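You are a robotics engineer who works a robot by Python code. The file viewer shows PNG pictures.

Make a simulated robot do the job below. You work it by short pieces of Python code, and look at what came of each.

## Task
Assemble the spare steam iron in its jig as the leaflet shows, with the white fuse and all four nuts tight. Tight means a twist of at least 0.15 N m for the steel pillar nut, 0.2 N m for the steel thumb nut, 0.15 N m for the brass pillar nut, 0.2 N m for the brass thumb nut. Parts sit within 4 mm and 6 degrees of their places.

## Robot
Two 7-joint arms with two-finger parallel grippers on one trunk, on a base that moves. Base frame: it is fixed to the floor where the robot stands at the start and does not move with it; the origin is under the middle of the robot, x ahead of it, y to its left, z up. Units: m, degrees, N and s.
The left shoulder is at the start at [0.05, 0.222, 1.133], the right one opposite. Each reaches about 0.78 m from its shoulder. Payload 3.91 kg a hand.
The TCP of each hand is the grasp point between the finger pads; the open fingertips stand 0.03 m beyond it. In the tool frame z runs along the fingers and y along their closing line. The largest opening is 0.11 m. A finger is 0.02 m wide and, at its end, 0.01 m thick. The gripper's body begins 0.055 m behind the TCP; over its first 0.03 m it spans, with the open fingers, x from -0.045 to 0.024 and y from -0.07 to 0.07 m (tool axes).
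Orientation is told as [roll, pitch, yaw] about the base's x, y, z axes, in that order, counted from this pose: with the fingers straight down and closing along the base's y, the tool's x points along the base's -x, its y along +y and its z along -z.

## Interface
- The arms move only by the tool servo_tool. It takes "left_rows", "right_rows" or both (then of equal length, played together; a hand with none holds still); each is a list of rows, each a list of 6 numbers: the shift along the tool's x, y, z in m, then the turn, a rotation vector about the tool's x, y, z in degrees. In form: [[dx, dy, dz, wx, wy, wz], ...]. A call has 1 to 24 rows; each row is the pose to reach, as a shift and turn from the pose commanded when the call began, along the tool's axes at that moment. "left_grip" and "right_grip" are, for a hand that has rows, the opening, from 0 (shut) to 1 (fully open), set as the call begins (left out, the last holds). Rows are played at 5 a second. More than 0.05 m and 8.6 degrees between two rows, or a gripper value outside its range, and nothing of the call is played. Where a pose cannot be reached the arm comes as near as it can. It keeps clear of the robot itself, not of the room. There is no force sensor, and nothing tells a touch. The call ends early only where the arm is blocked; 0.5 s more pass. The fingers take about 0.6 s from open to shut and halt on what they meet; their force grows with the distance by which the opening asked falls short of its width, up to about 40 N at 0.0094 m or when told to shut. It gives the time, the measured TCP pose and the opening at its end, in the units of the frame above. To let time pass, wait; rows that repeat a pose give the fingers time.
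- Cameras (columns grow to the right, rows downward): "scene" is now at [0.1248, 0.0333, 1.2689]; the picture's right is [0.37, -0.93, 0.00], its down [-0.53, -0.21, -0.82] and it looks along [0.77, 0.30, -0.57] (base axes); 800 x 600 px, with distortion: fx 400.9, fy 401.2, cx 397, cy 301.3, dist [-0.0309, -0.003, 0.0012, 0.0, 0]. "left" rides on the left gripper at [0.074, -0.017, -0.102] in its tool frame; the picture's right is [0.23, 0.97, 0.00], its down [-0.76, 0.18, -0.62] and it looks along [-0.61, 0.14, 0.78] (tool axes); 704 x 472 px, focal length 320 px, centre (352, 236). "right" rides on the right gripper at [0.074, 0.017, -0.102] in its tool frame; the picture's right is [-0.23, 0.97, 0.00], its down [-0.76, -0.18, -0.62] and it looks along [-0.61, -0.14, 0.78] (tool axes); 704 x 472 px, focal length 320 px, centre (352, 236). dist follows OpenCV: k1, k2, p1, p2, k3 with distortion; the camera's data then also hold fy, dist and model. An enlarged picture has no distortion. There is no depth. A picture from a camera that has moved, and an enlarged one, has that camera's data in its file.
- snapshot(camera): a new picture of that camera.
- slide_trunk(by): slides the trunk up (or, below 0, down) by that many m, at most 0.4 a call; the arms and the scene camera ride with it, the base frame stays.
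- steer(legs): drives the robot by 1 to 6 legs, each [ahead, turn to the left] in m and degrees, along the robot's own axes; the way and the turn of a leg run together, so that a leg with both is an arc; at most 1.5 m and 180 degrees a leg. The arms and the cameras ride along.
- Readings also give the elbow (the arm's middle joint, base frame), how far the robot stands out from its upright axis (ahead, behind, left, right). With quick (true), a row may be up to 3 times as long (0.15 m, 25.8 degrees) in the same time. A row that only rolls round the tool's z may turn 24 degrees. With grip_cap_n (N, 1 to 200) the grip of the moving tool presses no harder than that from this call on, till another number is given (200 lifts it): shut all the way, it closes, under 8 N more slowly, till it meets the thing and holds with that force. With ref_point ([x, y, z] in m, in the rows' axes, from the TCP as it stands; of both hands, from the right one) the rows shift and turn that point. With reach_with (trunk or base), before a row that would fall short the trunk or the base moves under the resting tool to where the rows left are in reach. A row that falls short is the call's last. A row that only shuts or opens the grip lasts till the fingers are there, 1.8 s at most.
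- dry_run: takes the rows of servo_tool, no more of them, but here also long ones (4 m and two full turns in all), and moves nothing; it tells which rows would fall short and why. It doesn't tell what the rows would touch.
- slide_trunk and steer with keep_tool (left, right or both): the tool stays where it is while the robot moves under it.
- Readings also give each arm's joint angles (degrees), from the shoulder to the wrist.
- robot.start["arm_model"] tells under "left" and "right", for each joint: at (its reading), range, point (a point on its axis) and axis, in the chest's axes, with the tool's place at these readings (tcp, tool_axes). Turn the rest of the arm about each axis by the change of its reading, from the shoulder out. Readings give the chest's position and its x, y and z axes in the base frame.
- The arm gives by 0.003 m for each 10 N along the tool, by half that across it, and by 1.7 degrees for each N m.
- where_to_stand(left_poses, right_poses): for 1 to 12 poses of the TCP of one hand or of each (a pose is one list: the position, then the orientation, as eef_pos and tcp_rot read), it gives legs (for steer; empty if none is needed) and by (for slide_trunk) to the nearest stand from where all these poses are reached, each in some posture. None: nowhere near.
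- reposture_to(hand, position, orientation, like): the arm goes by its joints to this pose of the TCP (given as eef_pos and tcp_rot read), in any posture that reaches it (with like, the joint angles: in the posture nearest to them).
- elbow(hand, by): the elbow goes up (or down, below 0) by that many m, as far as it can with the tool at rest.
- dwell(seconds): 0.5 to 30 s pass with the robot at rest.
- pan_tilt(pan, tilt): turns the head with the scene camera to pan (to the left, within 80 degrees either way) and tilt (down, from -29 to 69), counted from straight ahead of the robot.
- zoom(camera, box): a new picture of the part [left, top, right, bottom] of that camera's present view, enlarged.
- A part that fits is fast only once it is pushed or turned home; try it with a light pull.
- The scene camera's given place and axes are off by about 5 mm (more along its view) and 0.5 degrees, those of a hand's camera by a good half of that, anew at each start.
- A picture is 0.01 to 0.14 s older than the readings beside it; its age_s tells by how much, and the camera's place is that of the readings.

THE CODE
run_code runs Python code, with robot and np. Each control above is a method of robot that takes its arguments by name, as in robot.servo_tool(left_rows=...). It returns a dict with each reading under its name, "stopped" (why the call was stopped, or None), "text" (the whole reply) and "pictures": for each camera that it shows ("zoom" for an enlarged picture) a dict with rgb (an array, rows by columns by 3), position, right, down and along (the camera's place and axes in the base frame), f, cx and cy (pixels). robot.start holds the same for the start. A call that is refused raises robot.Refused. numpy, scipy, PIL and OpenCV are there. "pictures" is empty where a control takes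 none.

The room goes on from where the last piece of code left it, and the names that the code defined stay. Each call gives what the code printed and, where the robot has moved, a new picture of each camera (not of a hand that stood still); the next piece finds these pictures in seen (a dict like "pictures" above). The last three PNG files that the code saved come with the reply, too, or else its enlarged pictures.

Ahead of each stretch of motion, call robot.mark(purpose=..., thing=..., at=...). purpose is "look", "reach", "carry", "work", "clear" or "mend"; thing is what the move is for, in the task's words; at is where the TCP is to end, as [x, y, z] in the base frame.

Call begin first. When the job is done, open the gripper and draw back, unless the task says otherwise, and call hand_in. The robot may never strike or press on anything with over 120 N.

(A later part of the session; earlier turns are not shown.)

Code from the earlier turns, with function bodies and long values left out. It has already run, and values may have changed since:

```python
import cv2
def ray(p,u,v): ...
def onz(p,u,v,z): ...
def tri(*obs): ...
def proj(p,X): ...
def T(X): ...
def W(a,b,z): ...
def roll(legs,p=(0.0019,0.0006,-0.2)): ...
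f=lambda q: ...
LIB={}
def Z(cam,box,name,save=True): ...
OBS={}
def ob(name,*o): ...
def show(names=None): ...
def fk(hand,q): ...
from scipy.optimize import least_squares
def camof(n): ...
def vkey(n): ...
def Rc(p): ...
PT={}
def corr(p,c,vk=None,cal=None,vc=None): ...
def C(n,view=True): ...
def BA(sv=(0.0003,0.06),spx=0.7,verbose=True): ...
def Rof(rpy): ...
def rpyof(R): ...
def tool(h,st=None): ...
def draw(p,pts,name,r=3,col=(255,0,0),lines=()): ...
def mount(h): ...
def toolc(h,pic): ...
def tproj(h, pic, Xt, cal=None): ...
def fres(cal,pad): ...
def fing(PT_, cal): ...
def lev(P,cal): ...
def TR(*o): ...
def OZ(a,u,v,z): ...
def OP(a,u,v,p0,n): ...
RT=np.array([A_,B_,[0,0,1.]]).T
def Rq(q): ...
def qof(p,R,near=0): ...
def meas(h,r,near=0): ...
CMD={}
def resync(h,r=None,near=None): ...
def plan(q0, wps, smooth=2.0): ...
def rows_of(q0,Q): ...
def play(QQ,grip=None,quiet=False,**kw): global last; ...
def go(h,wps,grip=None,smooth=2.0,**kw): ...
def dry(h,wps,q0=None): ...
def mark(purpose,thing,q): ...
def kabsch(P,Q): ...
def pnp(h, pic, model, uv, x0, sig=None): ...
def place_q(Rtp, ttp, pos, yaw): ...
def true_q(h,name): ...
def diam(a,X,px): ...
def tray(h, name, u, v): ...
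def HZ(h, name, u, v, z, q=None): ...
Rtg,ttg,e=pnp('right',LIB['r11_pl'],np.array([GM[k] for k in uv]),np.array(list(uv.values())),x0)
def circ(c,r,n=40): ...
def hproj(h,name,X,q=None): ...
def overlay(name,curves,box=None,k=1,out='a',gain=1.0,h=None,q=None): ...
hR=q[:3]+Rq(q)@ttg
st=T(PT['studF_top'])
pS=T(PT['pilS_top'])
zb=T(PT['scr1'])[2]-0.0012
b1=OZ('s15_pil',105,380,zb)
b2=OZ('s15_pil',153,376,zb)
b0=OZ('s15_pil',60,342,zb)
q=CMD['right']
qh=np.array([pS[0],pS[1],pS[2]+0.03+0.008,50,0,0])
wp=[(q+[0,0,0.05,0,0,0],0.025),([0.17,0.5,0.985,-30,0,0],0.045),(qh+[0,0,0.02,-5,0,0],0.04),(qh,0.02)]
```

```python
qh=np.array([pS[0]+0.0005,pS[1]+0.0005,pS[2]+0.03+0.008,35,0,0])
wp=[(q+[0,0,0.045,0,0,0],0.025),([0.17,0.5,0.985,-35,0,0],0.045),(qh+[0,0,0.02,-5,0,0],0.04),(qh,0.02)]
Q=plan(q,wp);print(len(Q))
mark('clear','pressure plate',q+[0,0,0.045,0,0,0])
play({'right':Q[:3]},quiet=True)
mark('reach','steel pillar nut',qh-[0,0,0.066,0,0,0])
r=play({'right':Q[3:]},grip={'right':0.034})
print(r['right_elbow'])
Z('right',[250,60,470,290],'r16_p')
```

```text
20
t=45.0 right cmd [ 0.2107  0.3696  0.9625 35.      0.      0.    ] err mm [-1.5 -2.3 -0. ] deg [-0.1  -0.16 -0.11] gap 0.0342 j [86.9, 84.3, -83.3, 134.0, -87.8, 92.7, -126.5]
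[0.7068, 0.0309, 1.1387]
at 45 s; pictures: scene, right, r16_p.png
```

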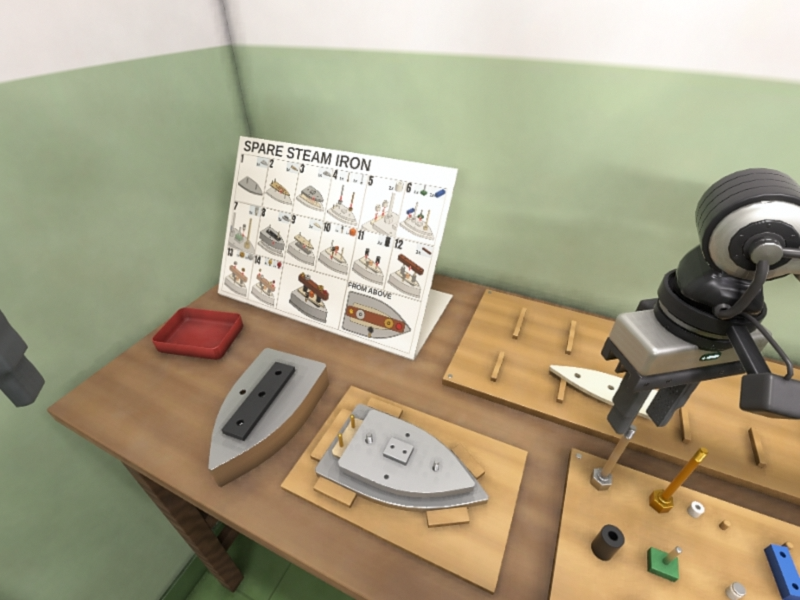

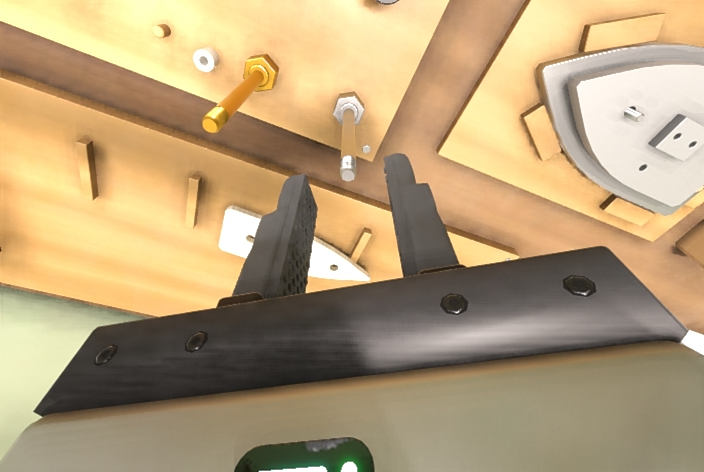

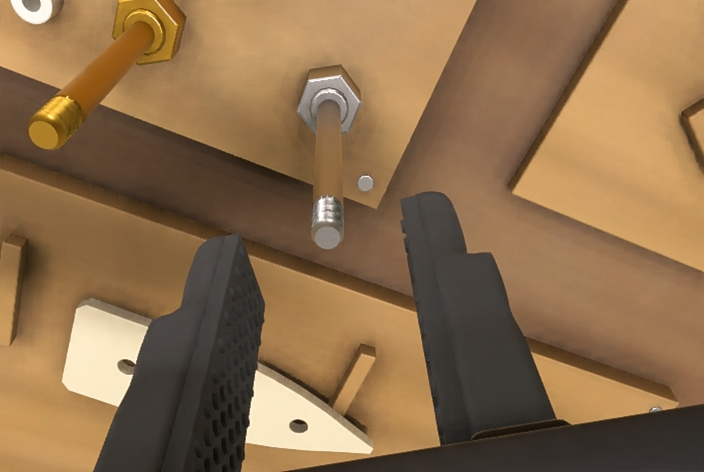

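```python
Z('scene',[325,405,458,505],'s16_jig');Z('right',[570,70,704,190],'r16_jig');Z('scene',[580,415,730,527],'s16_pil')
```

```text
at 45 s; pictures: s16_jig.png, r16_jig.png, s16_pil.png
```

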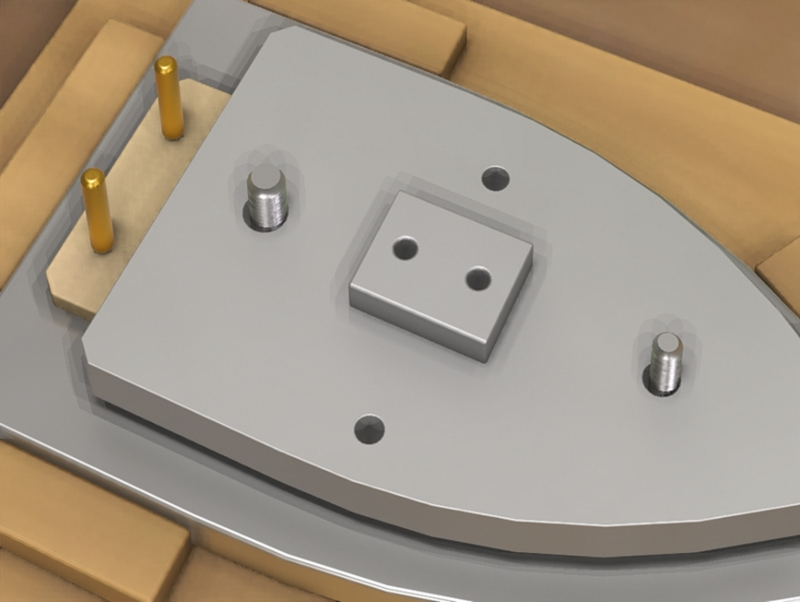

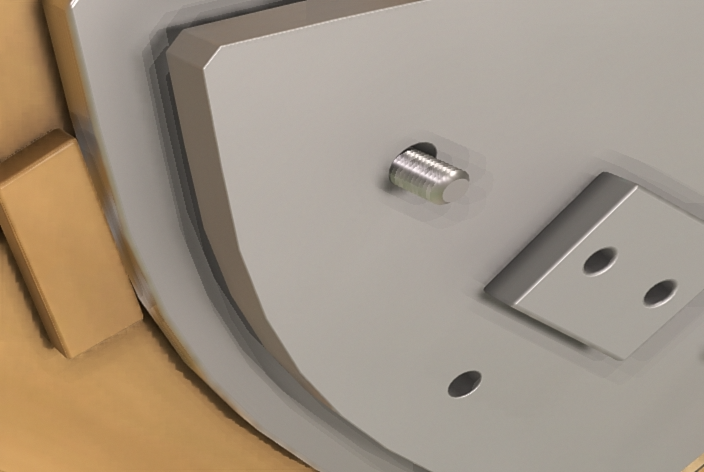

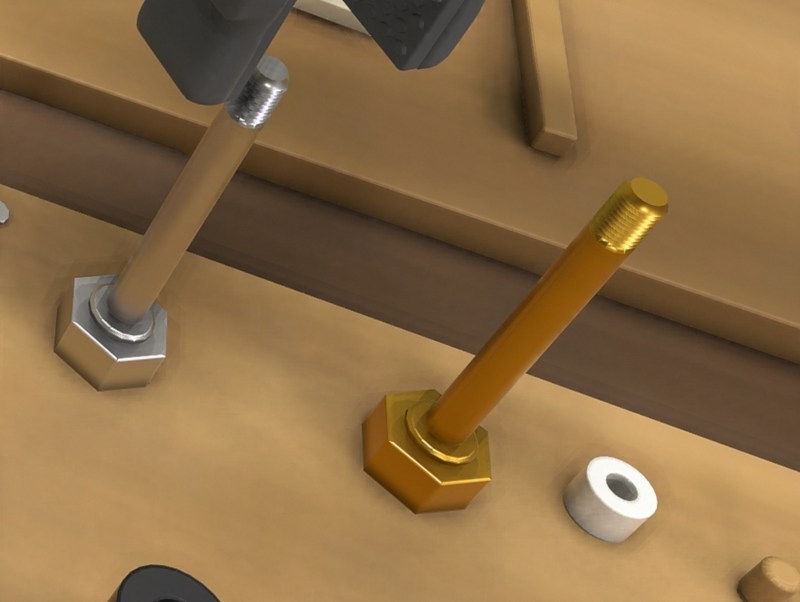

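```python
ob('studR_top',('s16_jig',266,178));ob('studF_top',('s16_jig',668.5,342.5),('r16_jig',456,191))
ob('jg_hNear',('s16_jig',369.5,429));ob('jg_hFar',('s16_jig',495.5,178.5),('r16_jig',464.5,384));ob('jg_b1',('s16_jig',405,248),('r16_jig',660,293));ob('jg_b2',('s16_jig',478.5,278),('r16_jig',600,260))
ob('pinN',('s16_jig',93,175));ob('pinF',('s16_jig',165,62.5))
ob('pilS_top',('r16_p',328,237.5),('s16_pil',272,68));ob('pilB_top',('r16_p',43,134.5),('s16_pil',650,191.5));ob('beadA',('s16_pil',622,487));ob('scr1',('r16_p',365.5,183.5));ob('c_hM',('r16_p',298.5,425.5))
vks=BA(sv=(0.0007,0.06))
qt=true_q('right','r16_p');off=CMD['right']-qt;print('cmd-true',off)
pS=T(PT['pilS_top']);print(pS,'rod top in tool',Rq(qt).T@(pS-qt[:3]))
print(HZ('right','r16_p',328,237.5,pS[2]+off[2]),HZ('right','r16_p',329.5,103,zb+0.014+off[2]))
for k in('studR_top','studF_top','jg_hNear','jg_hFar','jg_b1','jg_b2','pinN','pinF'): print(k,T(PT[k]))
```

```text
rms px 4.3568420288190195 cost 578.1899244811692 dof 311
scene [-1.0985 -3.6206 -2.2869] [ 0.1131 -0.2378 -0.0112] sd [0.6342 0.7848 0.823 ] [0.0752 0.0636 0.0515]
left [-1.3537  1.1841 -3.896 ] [-0.1084  0.1073  0.4288] sd [0.3195 0.4214 0.8218] [0.1218 0.0931 0.0675]
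right [1.2364 1.6544 2.7201] [ 0.2434  0.1798 -0.0415] sd [0.2129 0.3484 0.7304] [0.0794 0.062  0.0557]
big studR_top s16_jig [ 0.4238 -2.7507]
big g_b2 r2_plates [-2.0741  0.8134]
big c_hM r16_p [-89.3108 -29.8119]
cmd-true [ 0.0005  0.0005 -0.0003  0.1863  0.0883  0.1448]
[0.2102 0.3691 0.9245] rod top in tool [ 0.0001 -0.0001  0.0382]
[0.2106 0.3694 0.9243] [0.2093 0.3687 0.8275]
studR_top [0.1357 0.6359 0.8483]
studF_top [0.1355 0.549  0.8484]
jg_hNear [0.1019 0.5963 0.8364]
jg_hFar [0.1618 0.5963 0.8364]
jg_b1 [0.1348 0.6043 0.8443]
jg_b2 [0.1348 0.5883 0.8444]
pinN [0.1204 0.6676 0.8492]
pinF [0.1    0.6322 0.9322]
at 45 s; pictures: none, as the robot has not moved
```

```python
OBS['c_hM']=[o for o in OBS['c_hM'] if o[0]!='r16_p'];ob('c_hF',('r16_p',298.5,425.5));pinF_obs=OBS.pop('pinF');PT.pop('pinF')
OBS['studR_top']=[o for o in OBS['studR_top'] if o[0]!='s16_jig'];ob('studR_top',('s16_jig',266,176))
q=CMD['right']+[-0.0002,-0.0002,-0.068,0,0,0]
r=go('right',[(q,0.02)],grip=0.02)
Z('right',[290,90,410,290],'r17_p',save=False)
overlay('r17_p',[circ(q[:3]+[0,0,dz],r_) for dz,r_ in((0.03,.003),(0,.004),(-0.03,.004),(-0.0667,.011))],None,2)
```

```text
t=46.5 right cmd [ 0.2105  0.3694  0.8945 35.      0.      0.    ] err mm [-1.3 -2.6 -0.6] deg [-0.1  -0.08 -0.06] gap 0.0202 j [77.1, 83.7, -89.5, 133.0, -99.6, 81.9, -126.3]
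at 47 s; pictures: scene, right, a.png
```

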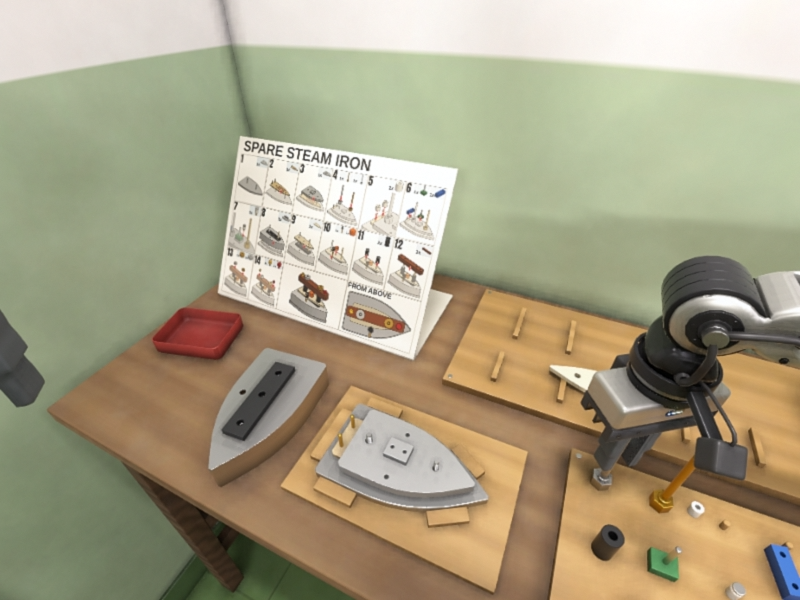

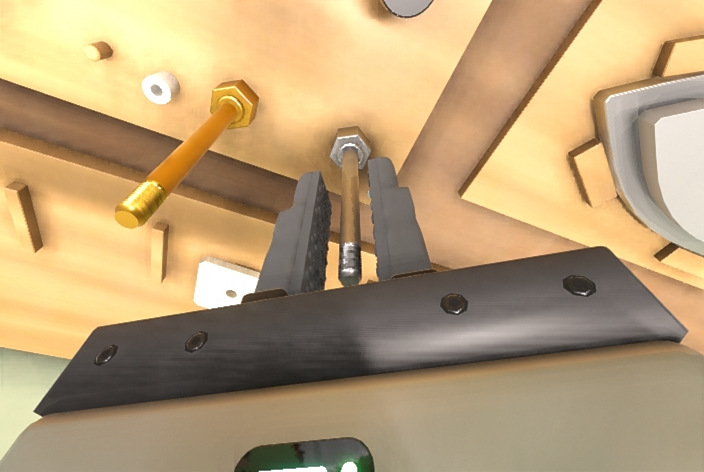

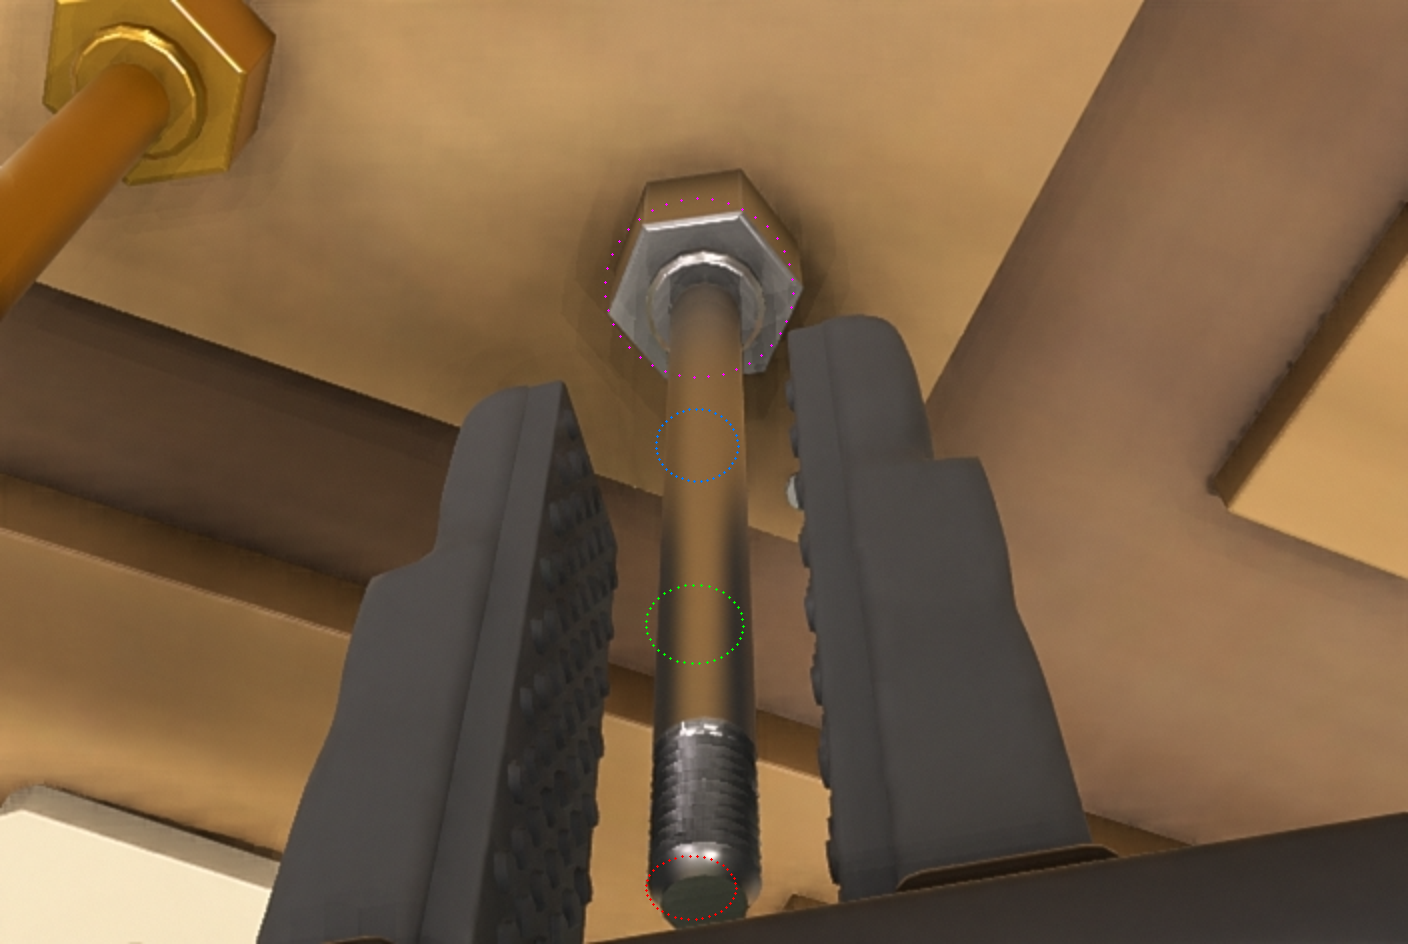

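```python
def fit_shift(h,name,model,uv,q=None,guess=None):
    # translation of a known, upright point set so that it matches a hand picture (commanded coordinates)
    q=CMD[h] if q is None else q
    s=least_squares(lambda t:np.concatenate([hproj(h,name,np.array(m)+t,q)-u for m,u in zip(model,uv)]),q[:3] if guess is None else guess,x_scale=1e-3)
    return s.x,np.abs(s.fun).max()
t,e=fit_shift('right','r17_p',[[0,0,0],[0,0,-0.0967]],np.array([(353,451),(352.5,150)]),guess=q[:3]+[0,0,.03]);print(t,e,Rq(q).T@(t-q[:3]))
q=q.copy();q[:2]=t[:2]
r=play({'right':np.array([q])},quiet=True)
r=play({'right':np.array([q])},grip={'right':0},grip_cap_n=200)
Z('right',[290,90,410,290],'r18_p',save=False)
overlay('r18_p',[circ(q[:3]+[0,0,dz],r_) for dz,r_ in((0.03,.003),(0,.004),(-0.03,.004),(-0.0667,.011))],None,2)
```

```text
[0.211  0.3706 0.9249] 0.949270532746425 [-0.0011  0.0007 -0.0304]
t=47.5 right cmd [ 0.211   0.3706  0.8945 35.      0.      0.    ] err mm [-0.7 -2.  -0.6] deg [-0.1  -0.11 -0.2 ] gap 0.0073 j [77.2, 83.4, -89.5, 132.8, -99.6, 81.9, -126.1]
at 48 s; pictures: scene, right, a.png
```

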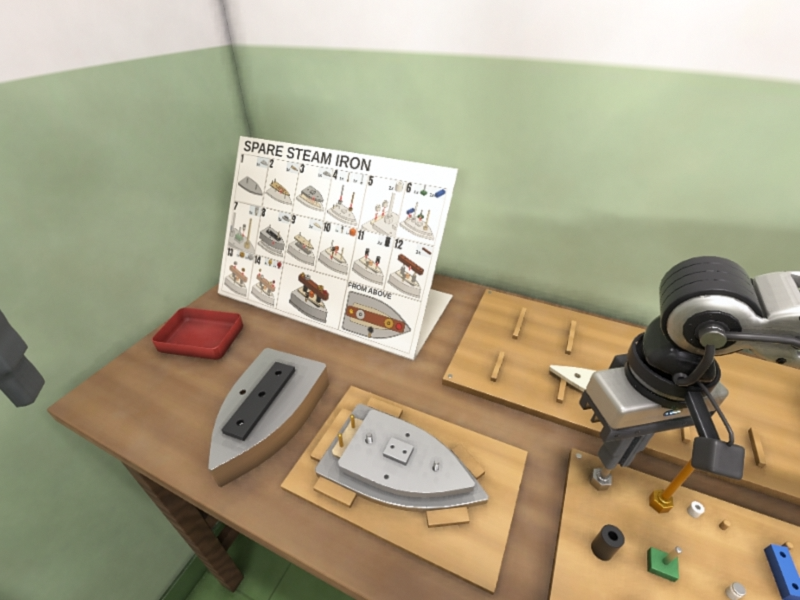

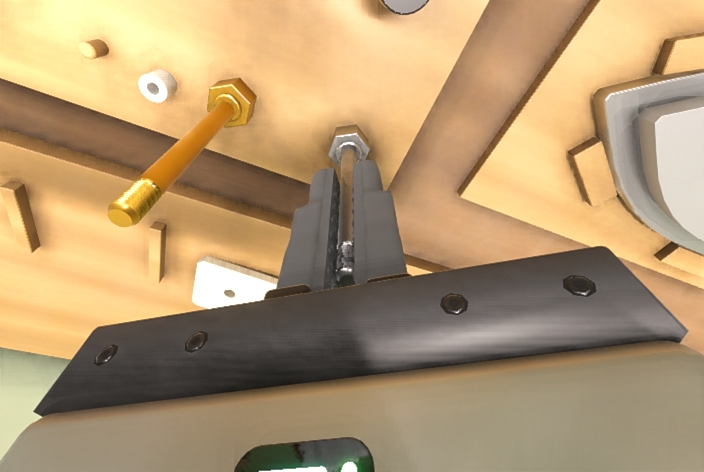

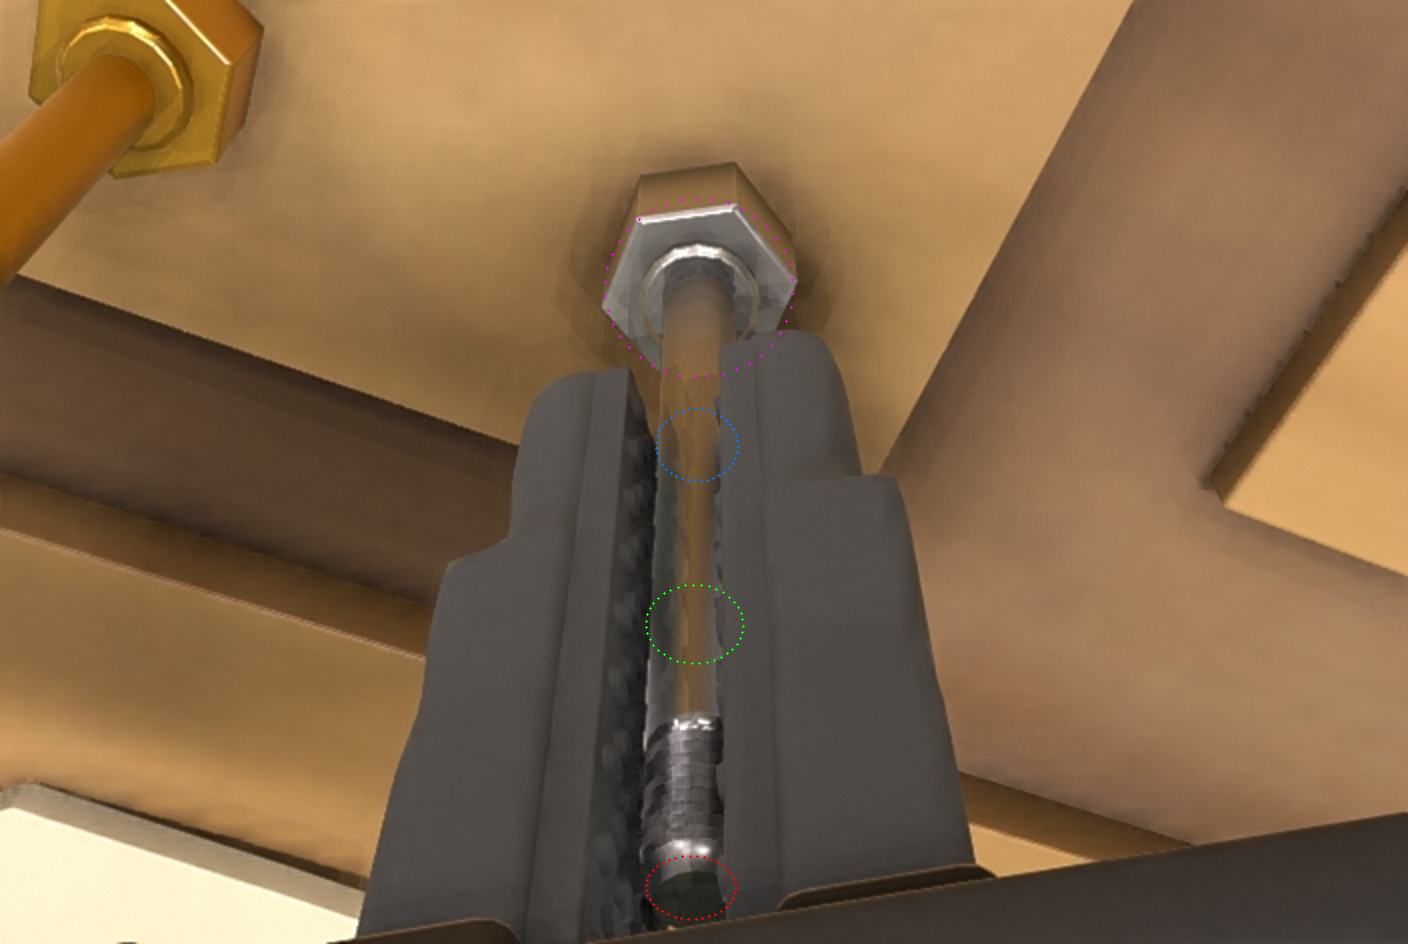

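```python
q=CMD['right'];qp=np.array([0.1357,0.6365,0.8483+0.0807+0.007,92,0,0])
wp=[(q+[0,0,0.03,0,0,0],0.012),([0.2,0.41,0.96,45,0,0],0.03),(qp+[0,-0.01,0.022,-4,0,0],0.045),(qp,0.012)]
dry('right',wp)
mark('carry','steel pillar nut',qp-[0,0,0.008,0,0,0])
r=go('right',wp)
print(r['text'])
Z('right',[250,40,450,240],'r19_p');Z('scene',[325,405,458,505],'s19_jig')
```

```text
14 rows; every row is in reach
t=50.6 right cmd [ 0.1357  0.6365  0.936  92.      0.      0.    ] err mm [ 0.8 -0.3  0.4] deg [-0.   -0.01  0.2 ] gap 0.0073 j [87.3, 25.3, -89.3, 102.6, -92.4, 90.3, -156.0]
time: 50.6
left_eef_pos: [0.2298, 0.6468, 1.1074]
left_tcp_rot: [0.0, 0.0, 55.6]
left_finger_gap: 0.11
left_joint angles: [-24.0, 129.7, 45.4, 120.3, 128.0, -83.7, 51.8]
left_elbow: [-0.0554, 0.614, 1.3146]
right_eef_pos: [0.5038, 0.5505, 0.9364]
right_tcp_rot: [0.0, 0.2, 108.8]
right_finger_gap: 0.0073
right_joint angles: [87.3, 25.3, -89.3, 102.6, -92.4, 90.3, -156.0]
right_elbow: [0.6816, 0.3237, 1.1251]
right joints allow a turn about the tool's z of: [330.0, -10.0]
trunk travel left (down, up): [-0.377, 0.106]
robot x, y, heading: [0.2241, 0.2398, 55.5]
stands out: [0.469, 0.293, 0.514, 0.385]
chest position: [0.2262, 0.243, 1.1389]
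chest axes: [[0.567, 0.8237, -0.0001], [-0.8237, 0.567, -0.0001], [0.0, 0.0001, 1.0]]
head pan, tilt: [-14.0, 38.1]
at 51 s; pictures: scene, right, r19_p.png, s19_jig.png
```

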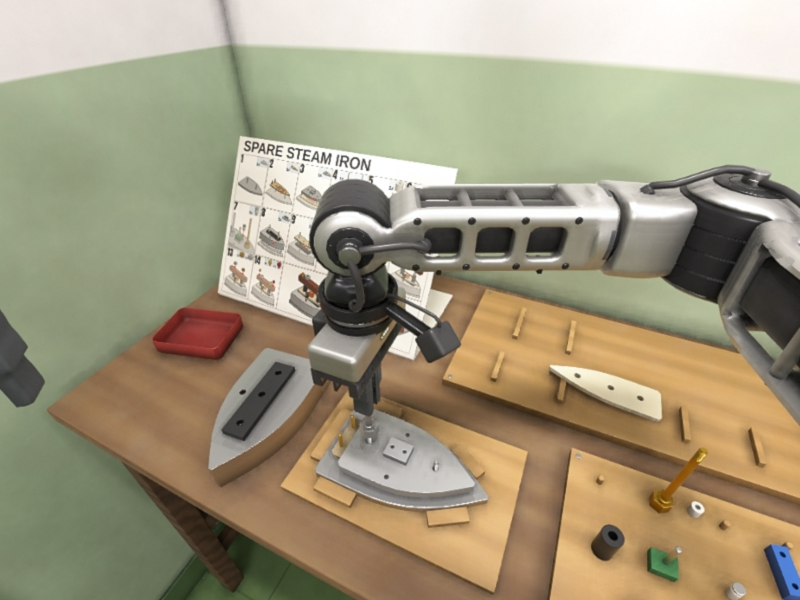

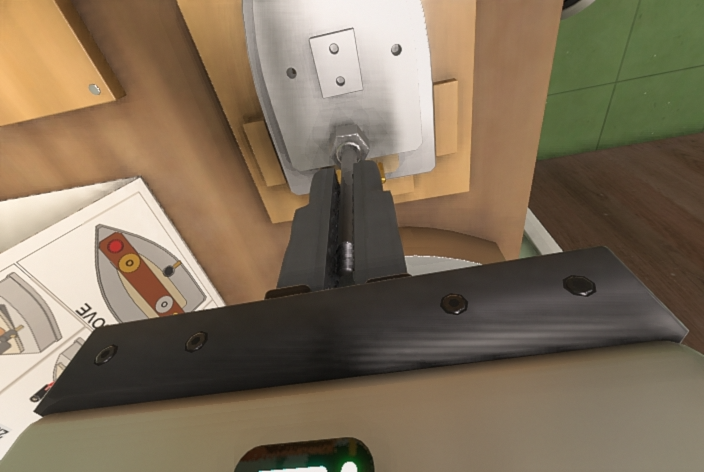

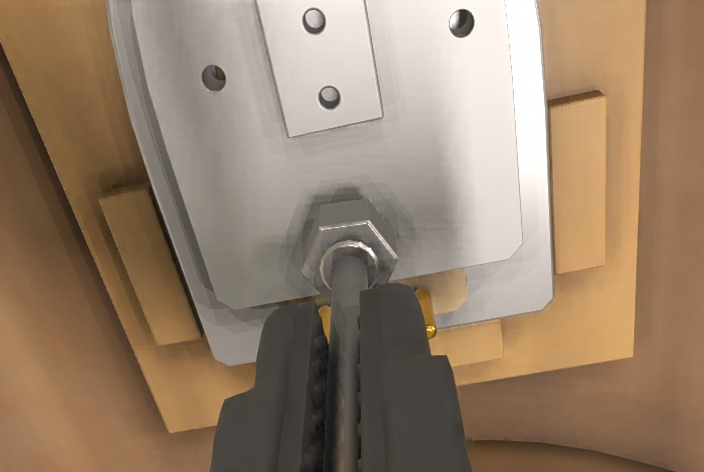

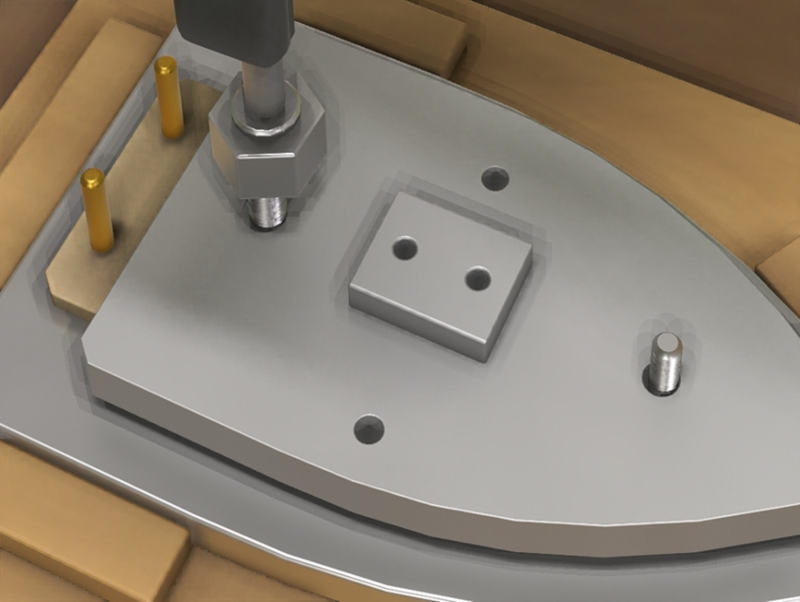

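```python
for k,a,b in(('jg_hFar',(213.5,77.5),(495.5,178.5)),('jg_hNear',(461,23),(369,429)),('jg_b2',(314,20.5),(478,278)),('jg_b1',(329.5,97.5),(404.5,248))): ob(k,('r19_p',*a),('s19_jig',*b))
ob('studF_top',('s19_jig',668,342.5));ob('pinN',('s19_jig',93,175),('r19_p',431,331))
vks=BA(sv=(0.0007,0.06))
hv=[TR(('s19_jig',*s),('r19_p',*r_)) for s,r_ in(((238,155),(399,258)),((295,153),(369,220)),((325,112),(321,227)),((298,72),(303,271)))]
for x in hv: print(x)
v=np.array([x[0] for x in hv]);cen=np.array([(v[0]+v[3])/2,v[0]+v[2]-v[1],v[1]+v[3]-v[2]]);print(cen,T(PT['studR_top']))
qt=true_q('right','r19_p');print('true',qt,'cmd-true',CMD['right']-qt, 'hex centre in tool',Rq(qt).T@(cen.mean(0)-qt[:3]))
```

```text
rms px 0.35257563051178253 cost 159.64873475233307 dof 332
scene [-1.5057 -3.8837 -2.4321] [ 0.0974 -0.2137 -0.0221] sd [0.605  0.7562 0.7642] [0.0726 0.0618 0.05  ]
left [-1.3913  1.2    -4.1631] [-0.1153  0.12    0.4285] sd [0.317  0.4186 0.7655] [0.1188 0.0919 0.0672]
right [1.257  1.608  2.4076] [ 0.2101  0.1706 -0.0521] sd [0.207  0.3428 0.6653] [0.0769 0.0606 0.0534]
big g_b2 r2_plates [-2.1147  0.7434]
big pinN r19_p [-3.0284  0.7379]
(array([0.1241, 0.6353, 0.8714]), [0.0002, 0.0002])
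(array([0.1293, 0.6255, 0.871 ]), [0.0001, 0.0001])
(array([0.1402, 0.6247, 0.8709]), [0.0003, 0.0003])
(array([0.1467, 0.6342, 0.8704]), [0.0005, 0.0005])
[[0.1354 0.6347 0.8709]
 [0.135  0.6345 0.8713]
 [0.1358 0.6349 0.8706]] [0.1354 0.636  0.8486]
true [ 0.1358  0.6357  0.9361 91.8471 -0.0141  0.2122] cmd-true [-0.0001  0.0008 -0.0001  0.1529  0.0141 -0.2122] hex centre in tool [0.0007 0.0004 0.0652]
at 51 s; pictures: none, as the robot has not moved
```

```python
print(TR(('s19_jig',295,197),('r19_p',367,198)),TR(('s19_jig',325,154),('r19_p',320.5,205)))
for rows in ([[0,0,0.0001*(i+1),0,0,23.5*(i+1)] for i in range(14)],):
    print(robot.dry_run(right_rows=rows)['text'])
Z('right',[315,105,385,175],'r19_z');Z('scene',[345,405,395,455],'s19_z')
```

```text
(array([0.1297, 0.6261, 0.8551]), [0.0001, 0.0001]) (array([0.1411, 0.6254, 0.855 ]), [0.0001, 0.0001])
every row is in reach
at 51 s; pictures: scene, r19_z.png, s19_z.png
```

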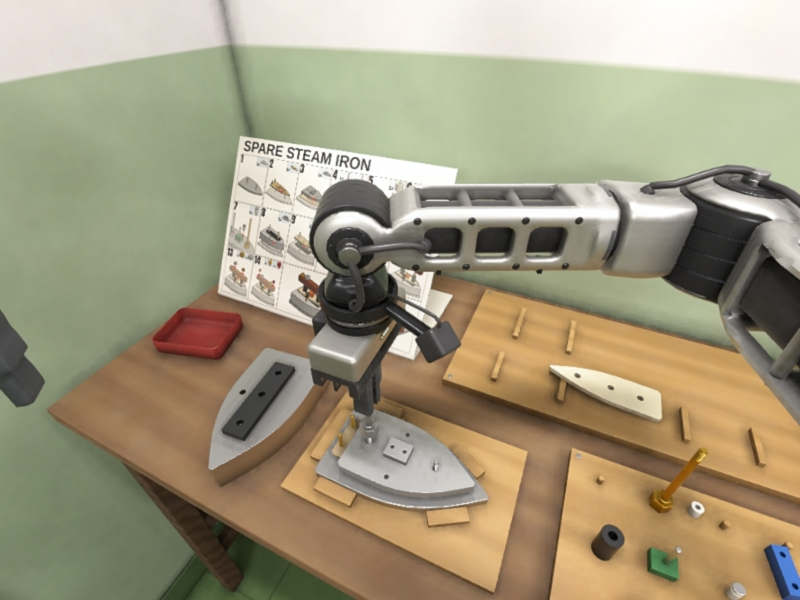

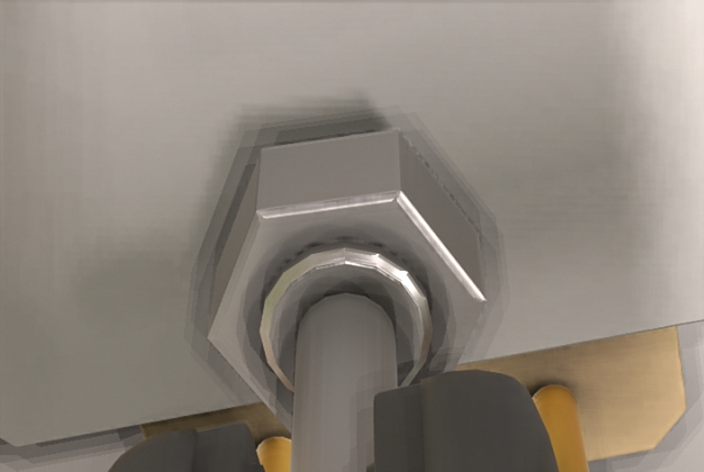

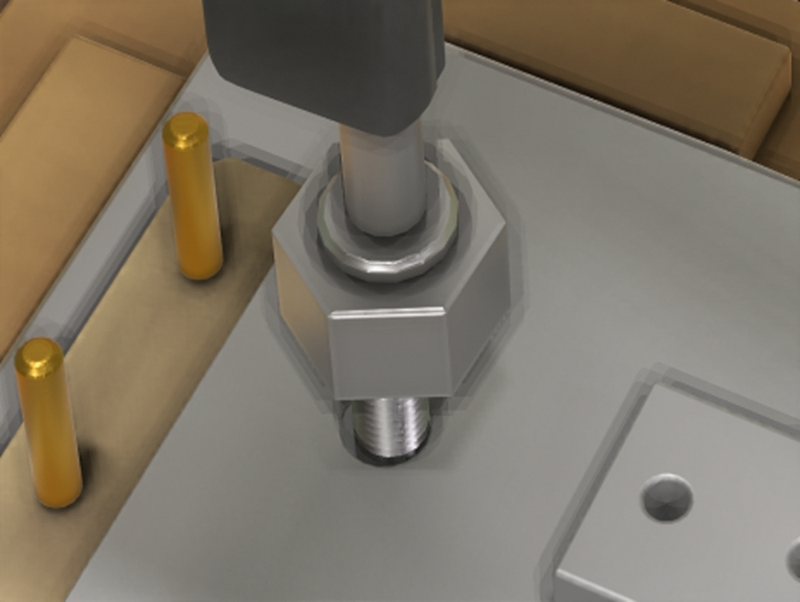

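```python
q=CMD['right']+[-0.0002,0.0010,0,0,0,0]
r=go('right',[(q-[0,0,0.003,0,0,0],0.004),(q-[0,0,0.0098,0,0,0],0.003)],smooth=1.0)
JF=['jg_hFar','jg_hNear','jg_b2','jg_b1']
Z('right',[250,20,450,220],'r20_p');Z('scene',[345,405,395,455],'s20_z')
```

```text
t=51.9 right cmd [ 0.1355  0.6375  0.9262 92.      0.      0.    ] err mm [-1.  -2.  -1.8] deg [-0.1  -0.01  0.2 ] gap 0.0073 j [86.3, 25.0, -90.0, 102.2, -93.5, 89.4, -156.0]
at 52 s; pictures: scene, right, r20_p.png, s20_z.png
```

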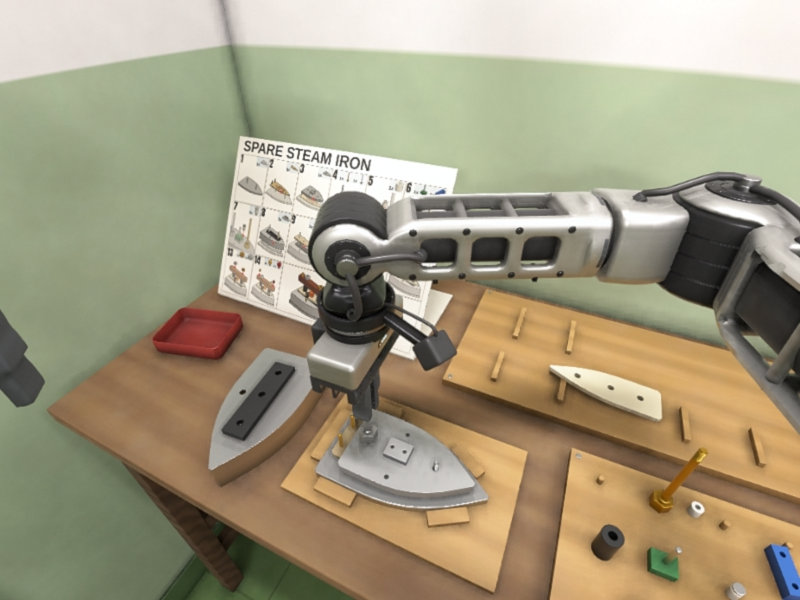

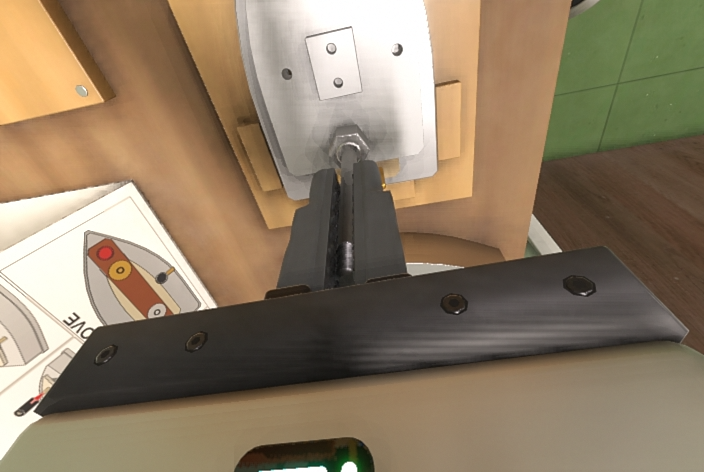

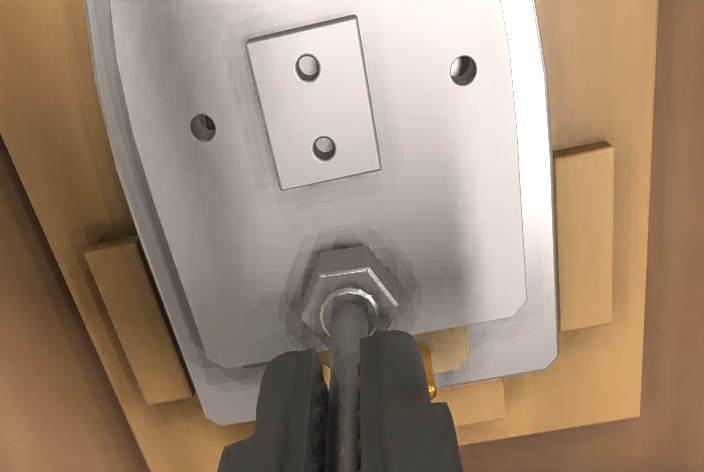

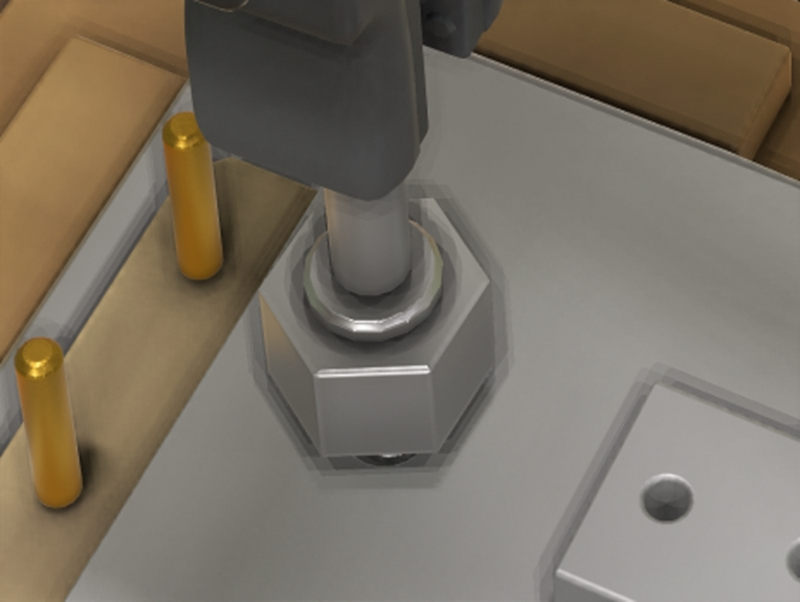

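```python
def hand_from(h,name,feats,qg=None,rot=False):
    # true hand pose from known table points in its picture (tilt from qg)
    qg=(CMD[h] if qg is None else qg).copy();X=[T(PT[k]) if isinstance(k,str) else np.array(k) for k,_ in feats];U=[u for _,u in feats]
    def res(x):
        q=qg.copy();q[:4]+=x*[1,1,1,100];return np.concatenate([hproj(h,name,P,q)-u for P,u in zip(X,U)])
    s=least_squares(res,np.zeros(4),x_scale=1e-3);q=qg.copy();q[:4]+=s.x*[1,1,1,100];return q,np.abs(s.fun).max()
qa,e=hand_from('right','r19_p',list(zip(JF,[(213.5,77.5),(461,23),(314,20.5),(329.5,97.5)])),qt);print(qa,e)
qb,e=hand_from('right','r20_p',list(zip(JF,[(203,127.5),(463,70),(307,67.5),(324,148.5)])),qt);print(qb,e,(qb-qa)*1000)
for nm,uv in(('s19_z',(329,313)),('s19_z',(444,310))): print(OZ(nm,*uv,0.871))
for nm,uv in(('s20_z',(315,372)),('s20_z',(429,369))): print(OZ(nm,*uv,0.871+qb[2]-qa[2]))
```

```text
[ 0.1358  0.6357  0.9358 91.8325 -0.0141  0.2122] 0.24474598493077337
[ 0.1352  0.6373  0.9257 91.7626 -0.0141  0.2122] 0.3000493240829769 [ -0.5272   1.5531 -10.0956 -69.9809   0.       0.    ]
[0.1241 0.6354 0.871 ]
[0.129  0.6255 0.871 ]
[0.1231 0.6374 0.8609]
[0.1281 0.6274 0.8609]
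at 52 s; pictures: none, as the robot has not moved
```

```python
q=CMD['right']+[0.0006,-0.0008,-0.003,0,0,0]
r=go('right',[(q+[0,0,0.002,0,0,0],0.002),(q,0.002)],smooth=0.5)
Z('right',[250,20,450,220],'r21_p');Z('scene',[345,405,395,455],'s21_z')
```

```text
t=53.0 right cmd [ 0.1361  0.6367  0.9232 92.      0.      0.    ] err mm [ 0.1 -1.3 -0.4] deg [-0.  -0.   0.1] gap 0.0073 j [86.1, 25.2, -90.1, 102.4, -93.8, 89.1, -156.1]
at 53 s; pictures: scene, r21_p.png, s21_z.png
```

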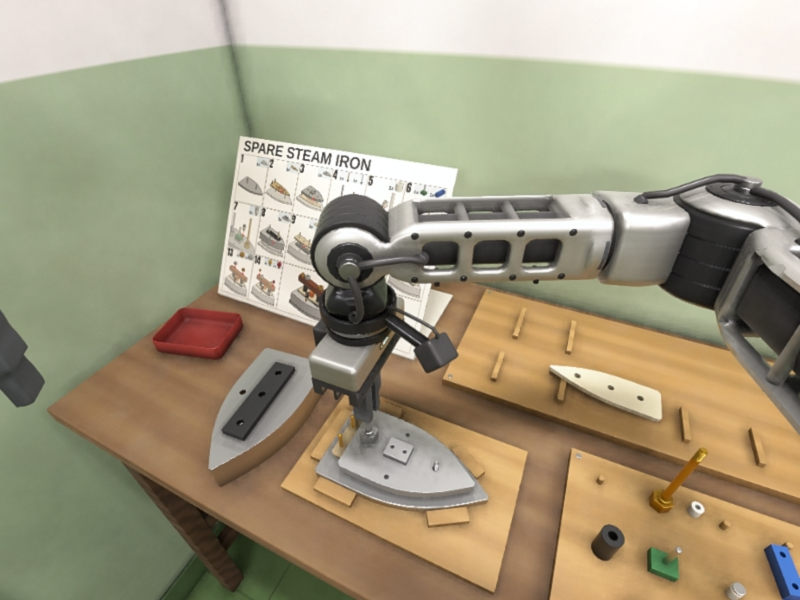

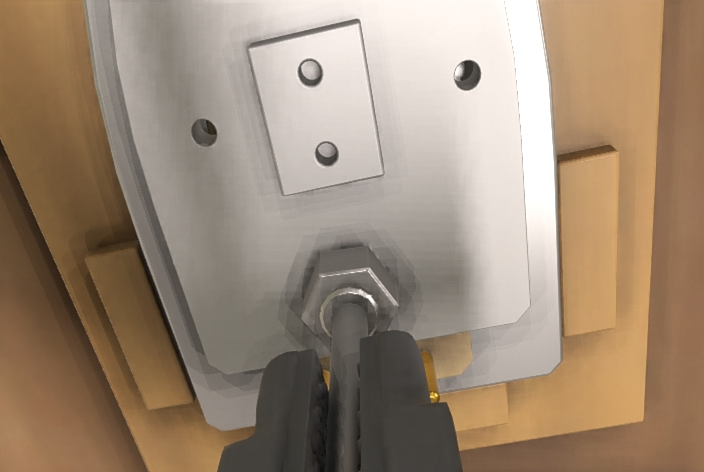

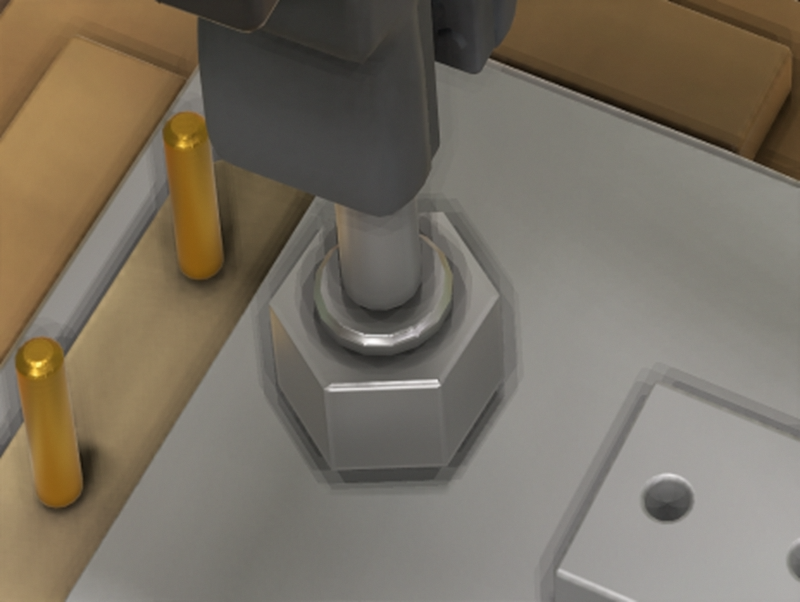

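```python
qc,e=hand_from('right','r21_p',list(zip(JF,[(204,132),(467,75),(310.5,72.5),(327,153.5)])),qt);print(qc,e,(qc-qb)*1000)
for nm,uv in(('s21_z',(325,386)),('s21_z',(439,383))): print(OZ(nm,*uv,0.871+qc[2]-qa[2]))
def track(nA,nB,uv,hw=14,sr=40):
    # where a patch of picture A is found in picture B (sub-pixel)
    a=cv2.cvtColor(LIB[nA]['rgb'],cv2.COLOR_RGB2GRAY).astype('float32');b=cv2.cvtColor(LIB[nB]['rgb'],cv2.COLOR_RGB2GRAY).astype('float32')
    u,v=int(round(uv[0])),int(round(uv[1]));t=a[max(v-hw,0):v+hw+1,max(u-hw,0):u+hw+1];ou,ov=max(u-hw,0),max(v-hw,0)
    x0,y0=max(ou-sr,0),max(ov-sr,0);s=b[y0:v+hw+sr+1,x0:u+hw+sr+1];m=cv2.matchTemplate(s,t,cv2.TM_CCOEFF_NORMED);j,i=np.unravel_index(m.argmax(),m.shape)
    f=lambda l,c,r:(l-r)/(2*(l-2*c+r));di=f(*m[j,i-1:i+2]) if 0<i<m.shape[1]-1 else 0;dj=f(*m[j-1:j+2,i]) if 0<j<m.shape[0]-1 else 0
    return np.array([x0+i+di-ou+uv[0],y0+j+dj-ov+uv[1]]),float(m.max())
print(track('s20_z','s21_z',(429,369),20),track('r20_p','r21_p',(369,267),12))
```

```text
[ 0.1357  0.6366  0.9233 91.9517 -0.0141  0.2122] 0.29525207906860373 [  0.4508  -0.6521  -2.4108 189.1407   0.       0.    ]
[0.1235 0.6366 0.8585]
[0.1285 0.6266 0.8585]
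(array([439.1544, 383.0436]), 0.9922124147415161) (array([369.0328, 266.9799]), 0.9969876408576965)
at 53 s; pictures: none, as the robot has not moved
```

```python
def twist(h,deg,dz=0.0,step=23.5,first=0.0,**kw):
    # roll about the tool's axis; deg>0 is clockwise seen from above; dz>0 feeds down
    q=CMD[h];n=int(np.ceil(abs(deg)/step));s=np.arange(1,n+1)/n
    Q=np.array([q+[0,0,-(first+dz*x),-deg*x,0,0] for x in s]);return play({h:Q},**kw)
mark('work','steel pillar nut',CMD['right']-[0,0,0.006,0,0,0])
try:
    r=twist('right',320,dz=0.0012,first=0.0008)
except robot.Refused as e: print('refused',e)
Z('right',[250,20,450,220],'r22_p');Z('scene',[345,405,395,455],'s22_z')
```

```text
t=56.2 right cmd [   0.1361    0.6367    0.9212 -228.        0.        0.    ] err mm [-0.5 -1.3 -0.2] deg [ 0.1  -0.13  0.15] gap 0.0073 j [81.1, 25.0, -83.3, 102.5, -97.2, 94.6, 163.4]
at 56 s; pictures: scene, right, r22_p.png, s22_z.png
```

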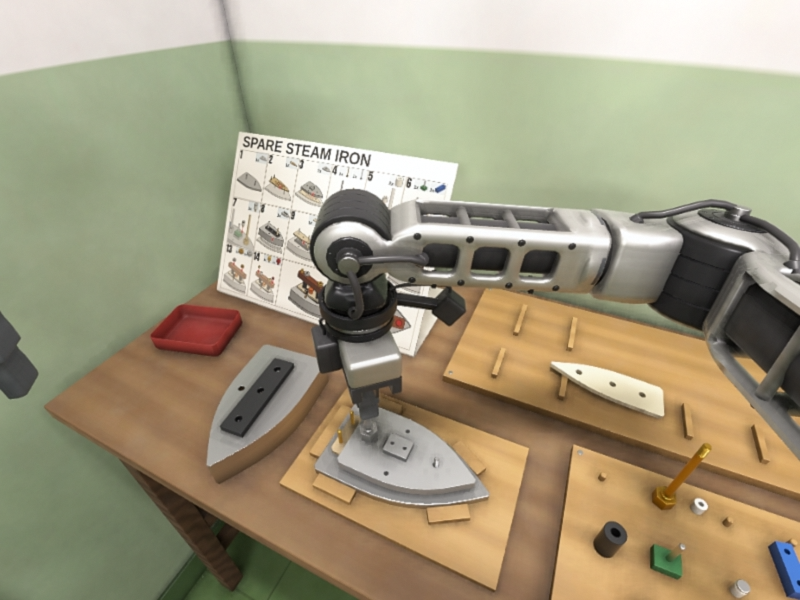

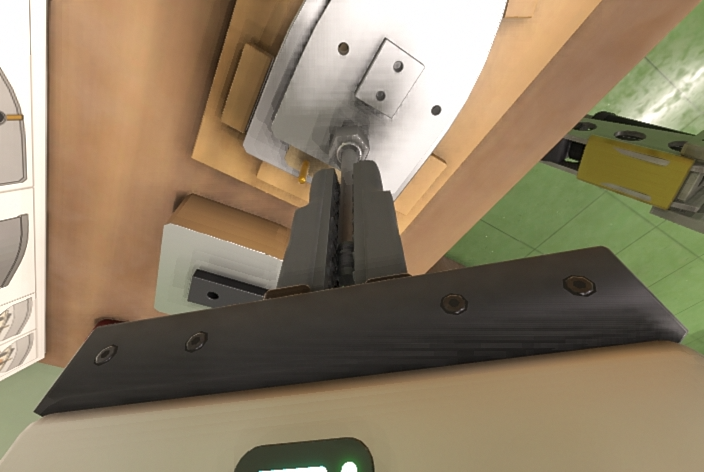

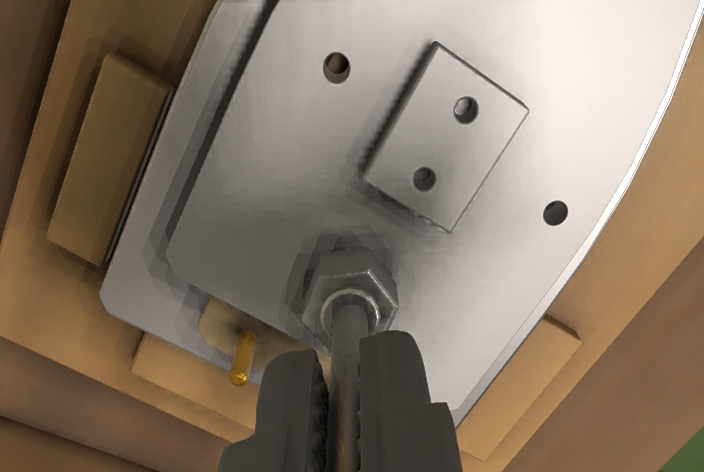

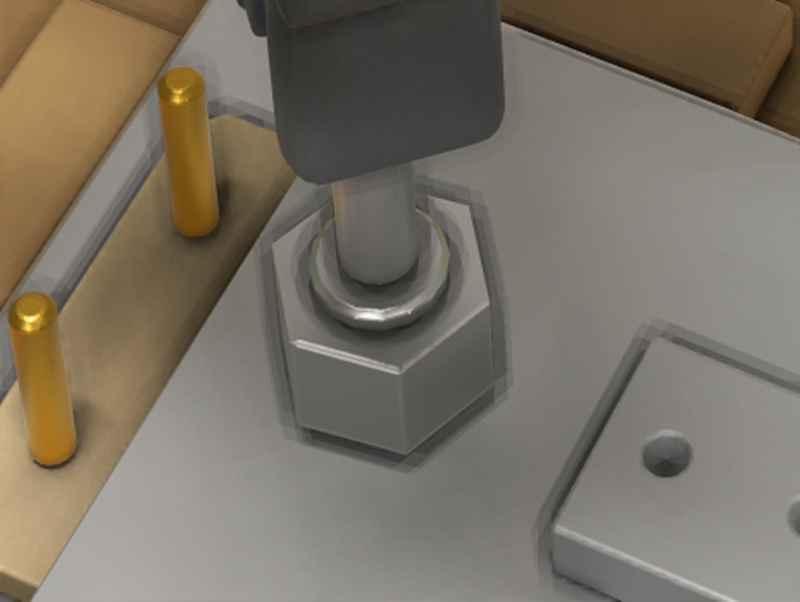

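```python
def blob(name,uv,rad,dark=True):
    return uv
qg=CMD['right'].copy();qg[4:]=[0.05,0.15]
qd,e=hand_from('right','r22_p',list(zip(JF,[(336.5,67.5),(555.5,212.5),(466,109.5),(424,179)])),qg);print(qd,e,(qd-qc)*1000)
def scene_fix(name,feats):
    # shift of the scene camera that makes known points match; returns a corrected picture
    p=C(name);X=[PT[k] for k,_ in feats];U=[u for _,u in feats]
    def mk(x): q=dict(p);q['position']=p['position']+x[0]*p['right']+x[1]*p['down'];return q
    s=least_squares(lambda x:np.concatenate([proj(mk(x),P)-u for P,u in zip(X,U)]),np.zeros(2),x_scale=1e-3);return mk(s.x),np.abs(s.fun).max()
def axis_z(p,uv,ab):
    # height and miss distance where a picture ray passes an upright axis
    o,d=ray(p,*uv);o=T(o);d=RT.T@d;t=((np.array(ab)-o[:2])@d[:2])/(d[:2]@d[:2]);X=o+t*d;return X[2],(X[:2]-ab)
sR=T(PT['studR_top'])
for nm,f,c in(('s21_z',[('jg_b1',(667,497)),('pinN',(39,352))],(385,297)),('s22_z',[('jg_b1',(667,453)),('pinN',(34,307))],(381.5,273))):
    p,e=scene_fix(nm,f);print(nm,e,axis_z(p,c,sR[:2]))
```

```text
[   0.1355    0.6364    0.9203 -226.921     0.05      0.15  ] 0.20907157334664817 [     -0.1581      -0.2584      -3.0309 -318872.6626      64.1172     -62.2401]
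s21_z 0.6818714720945991 (np.float64(0.8578508002203098), array([ 0.    , -0.0001]))
s22_z 0.5111948268529432 (np.float64(0.8542581956811347), array([-0.0001,  0.0002]))
at 56 s; pictures: none, as the robot has not moved
```

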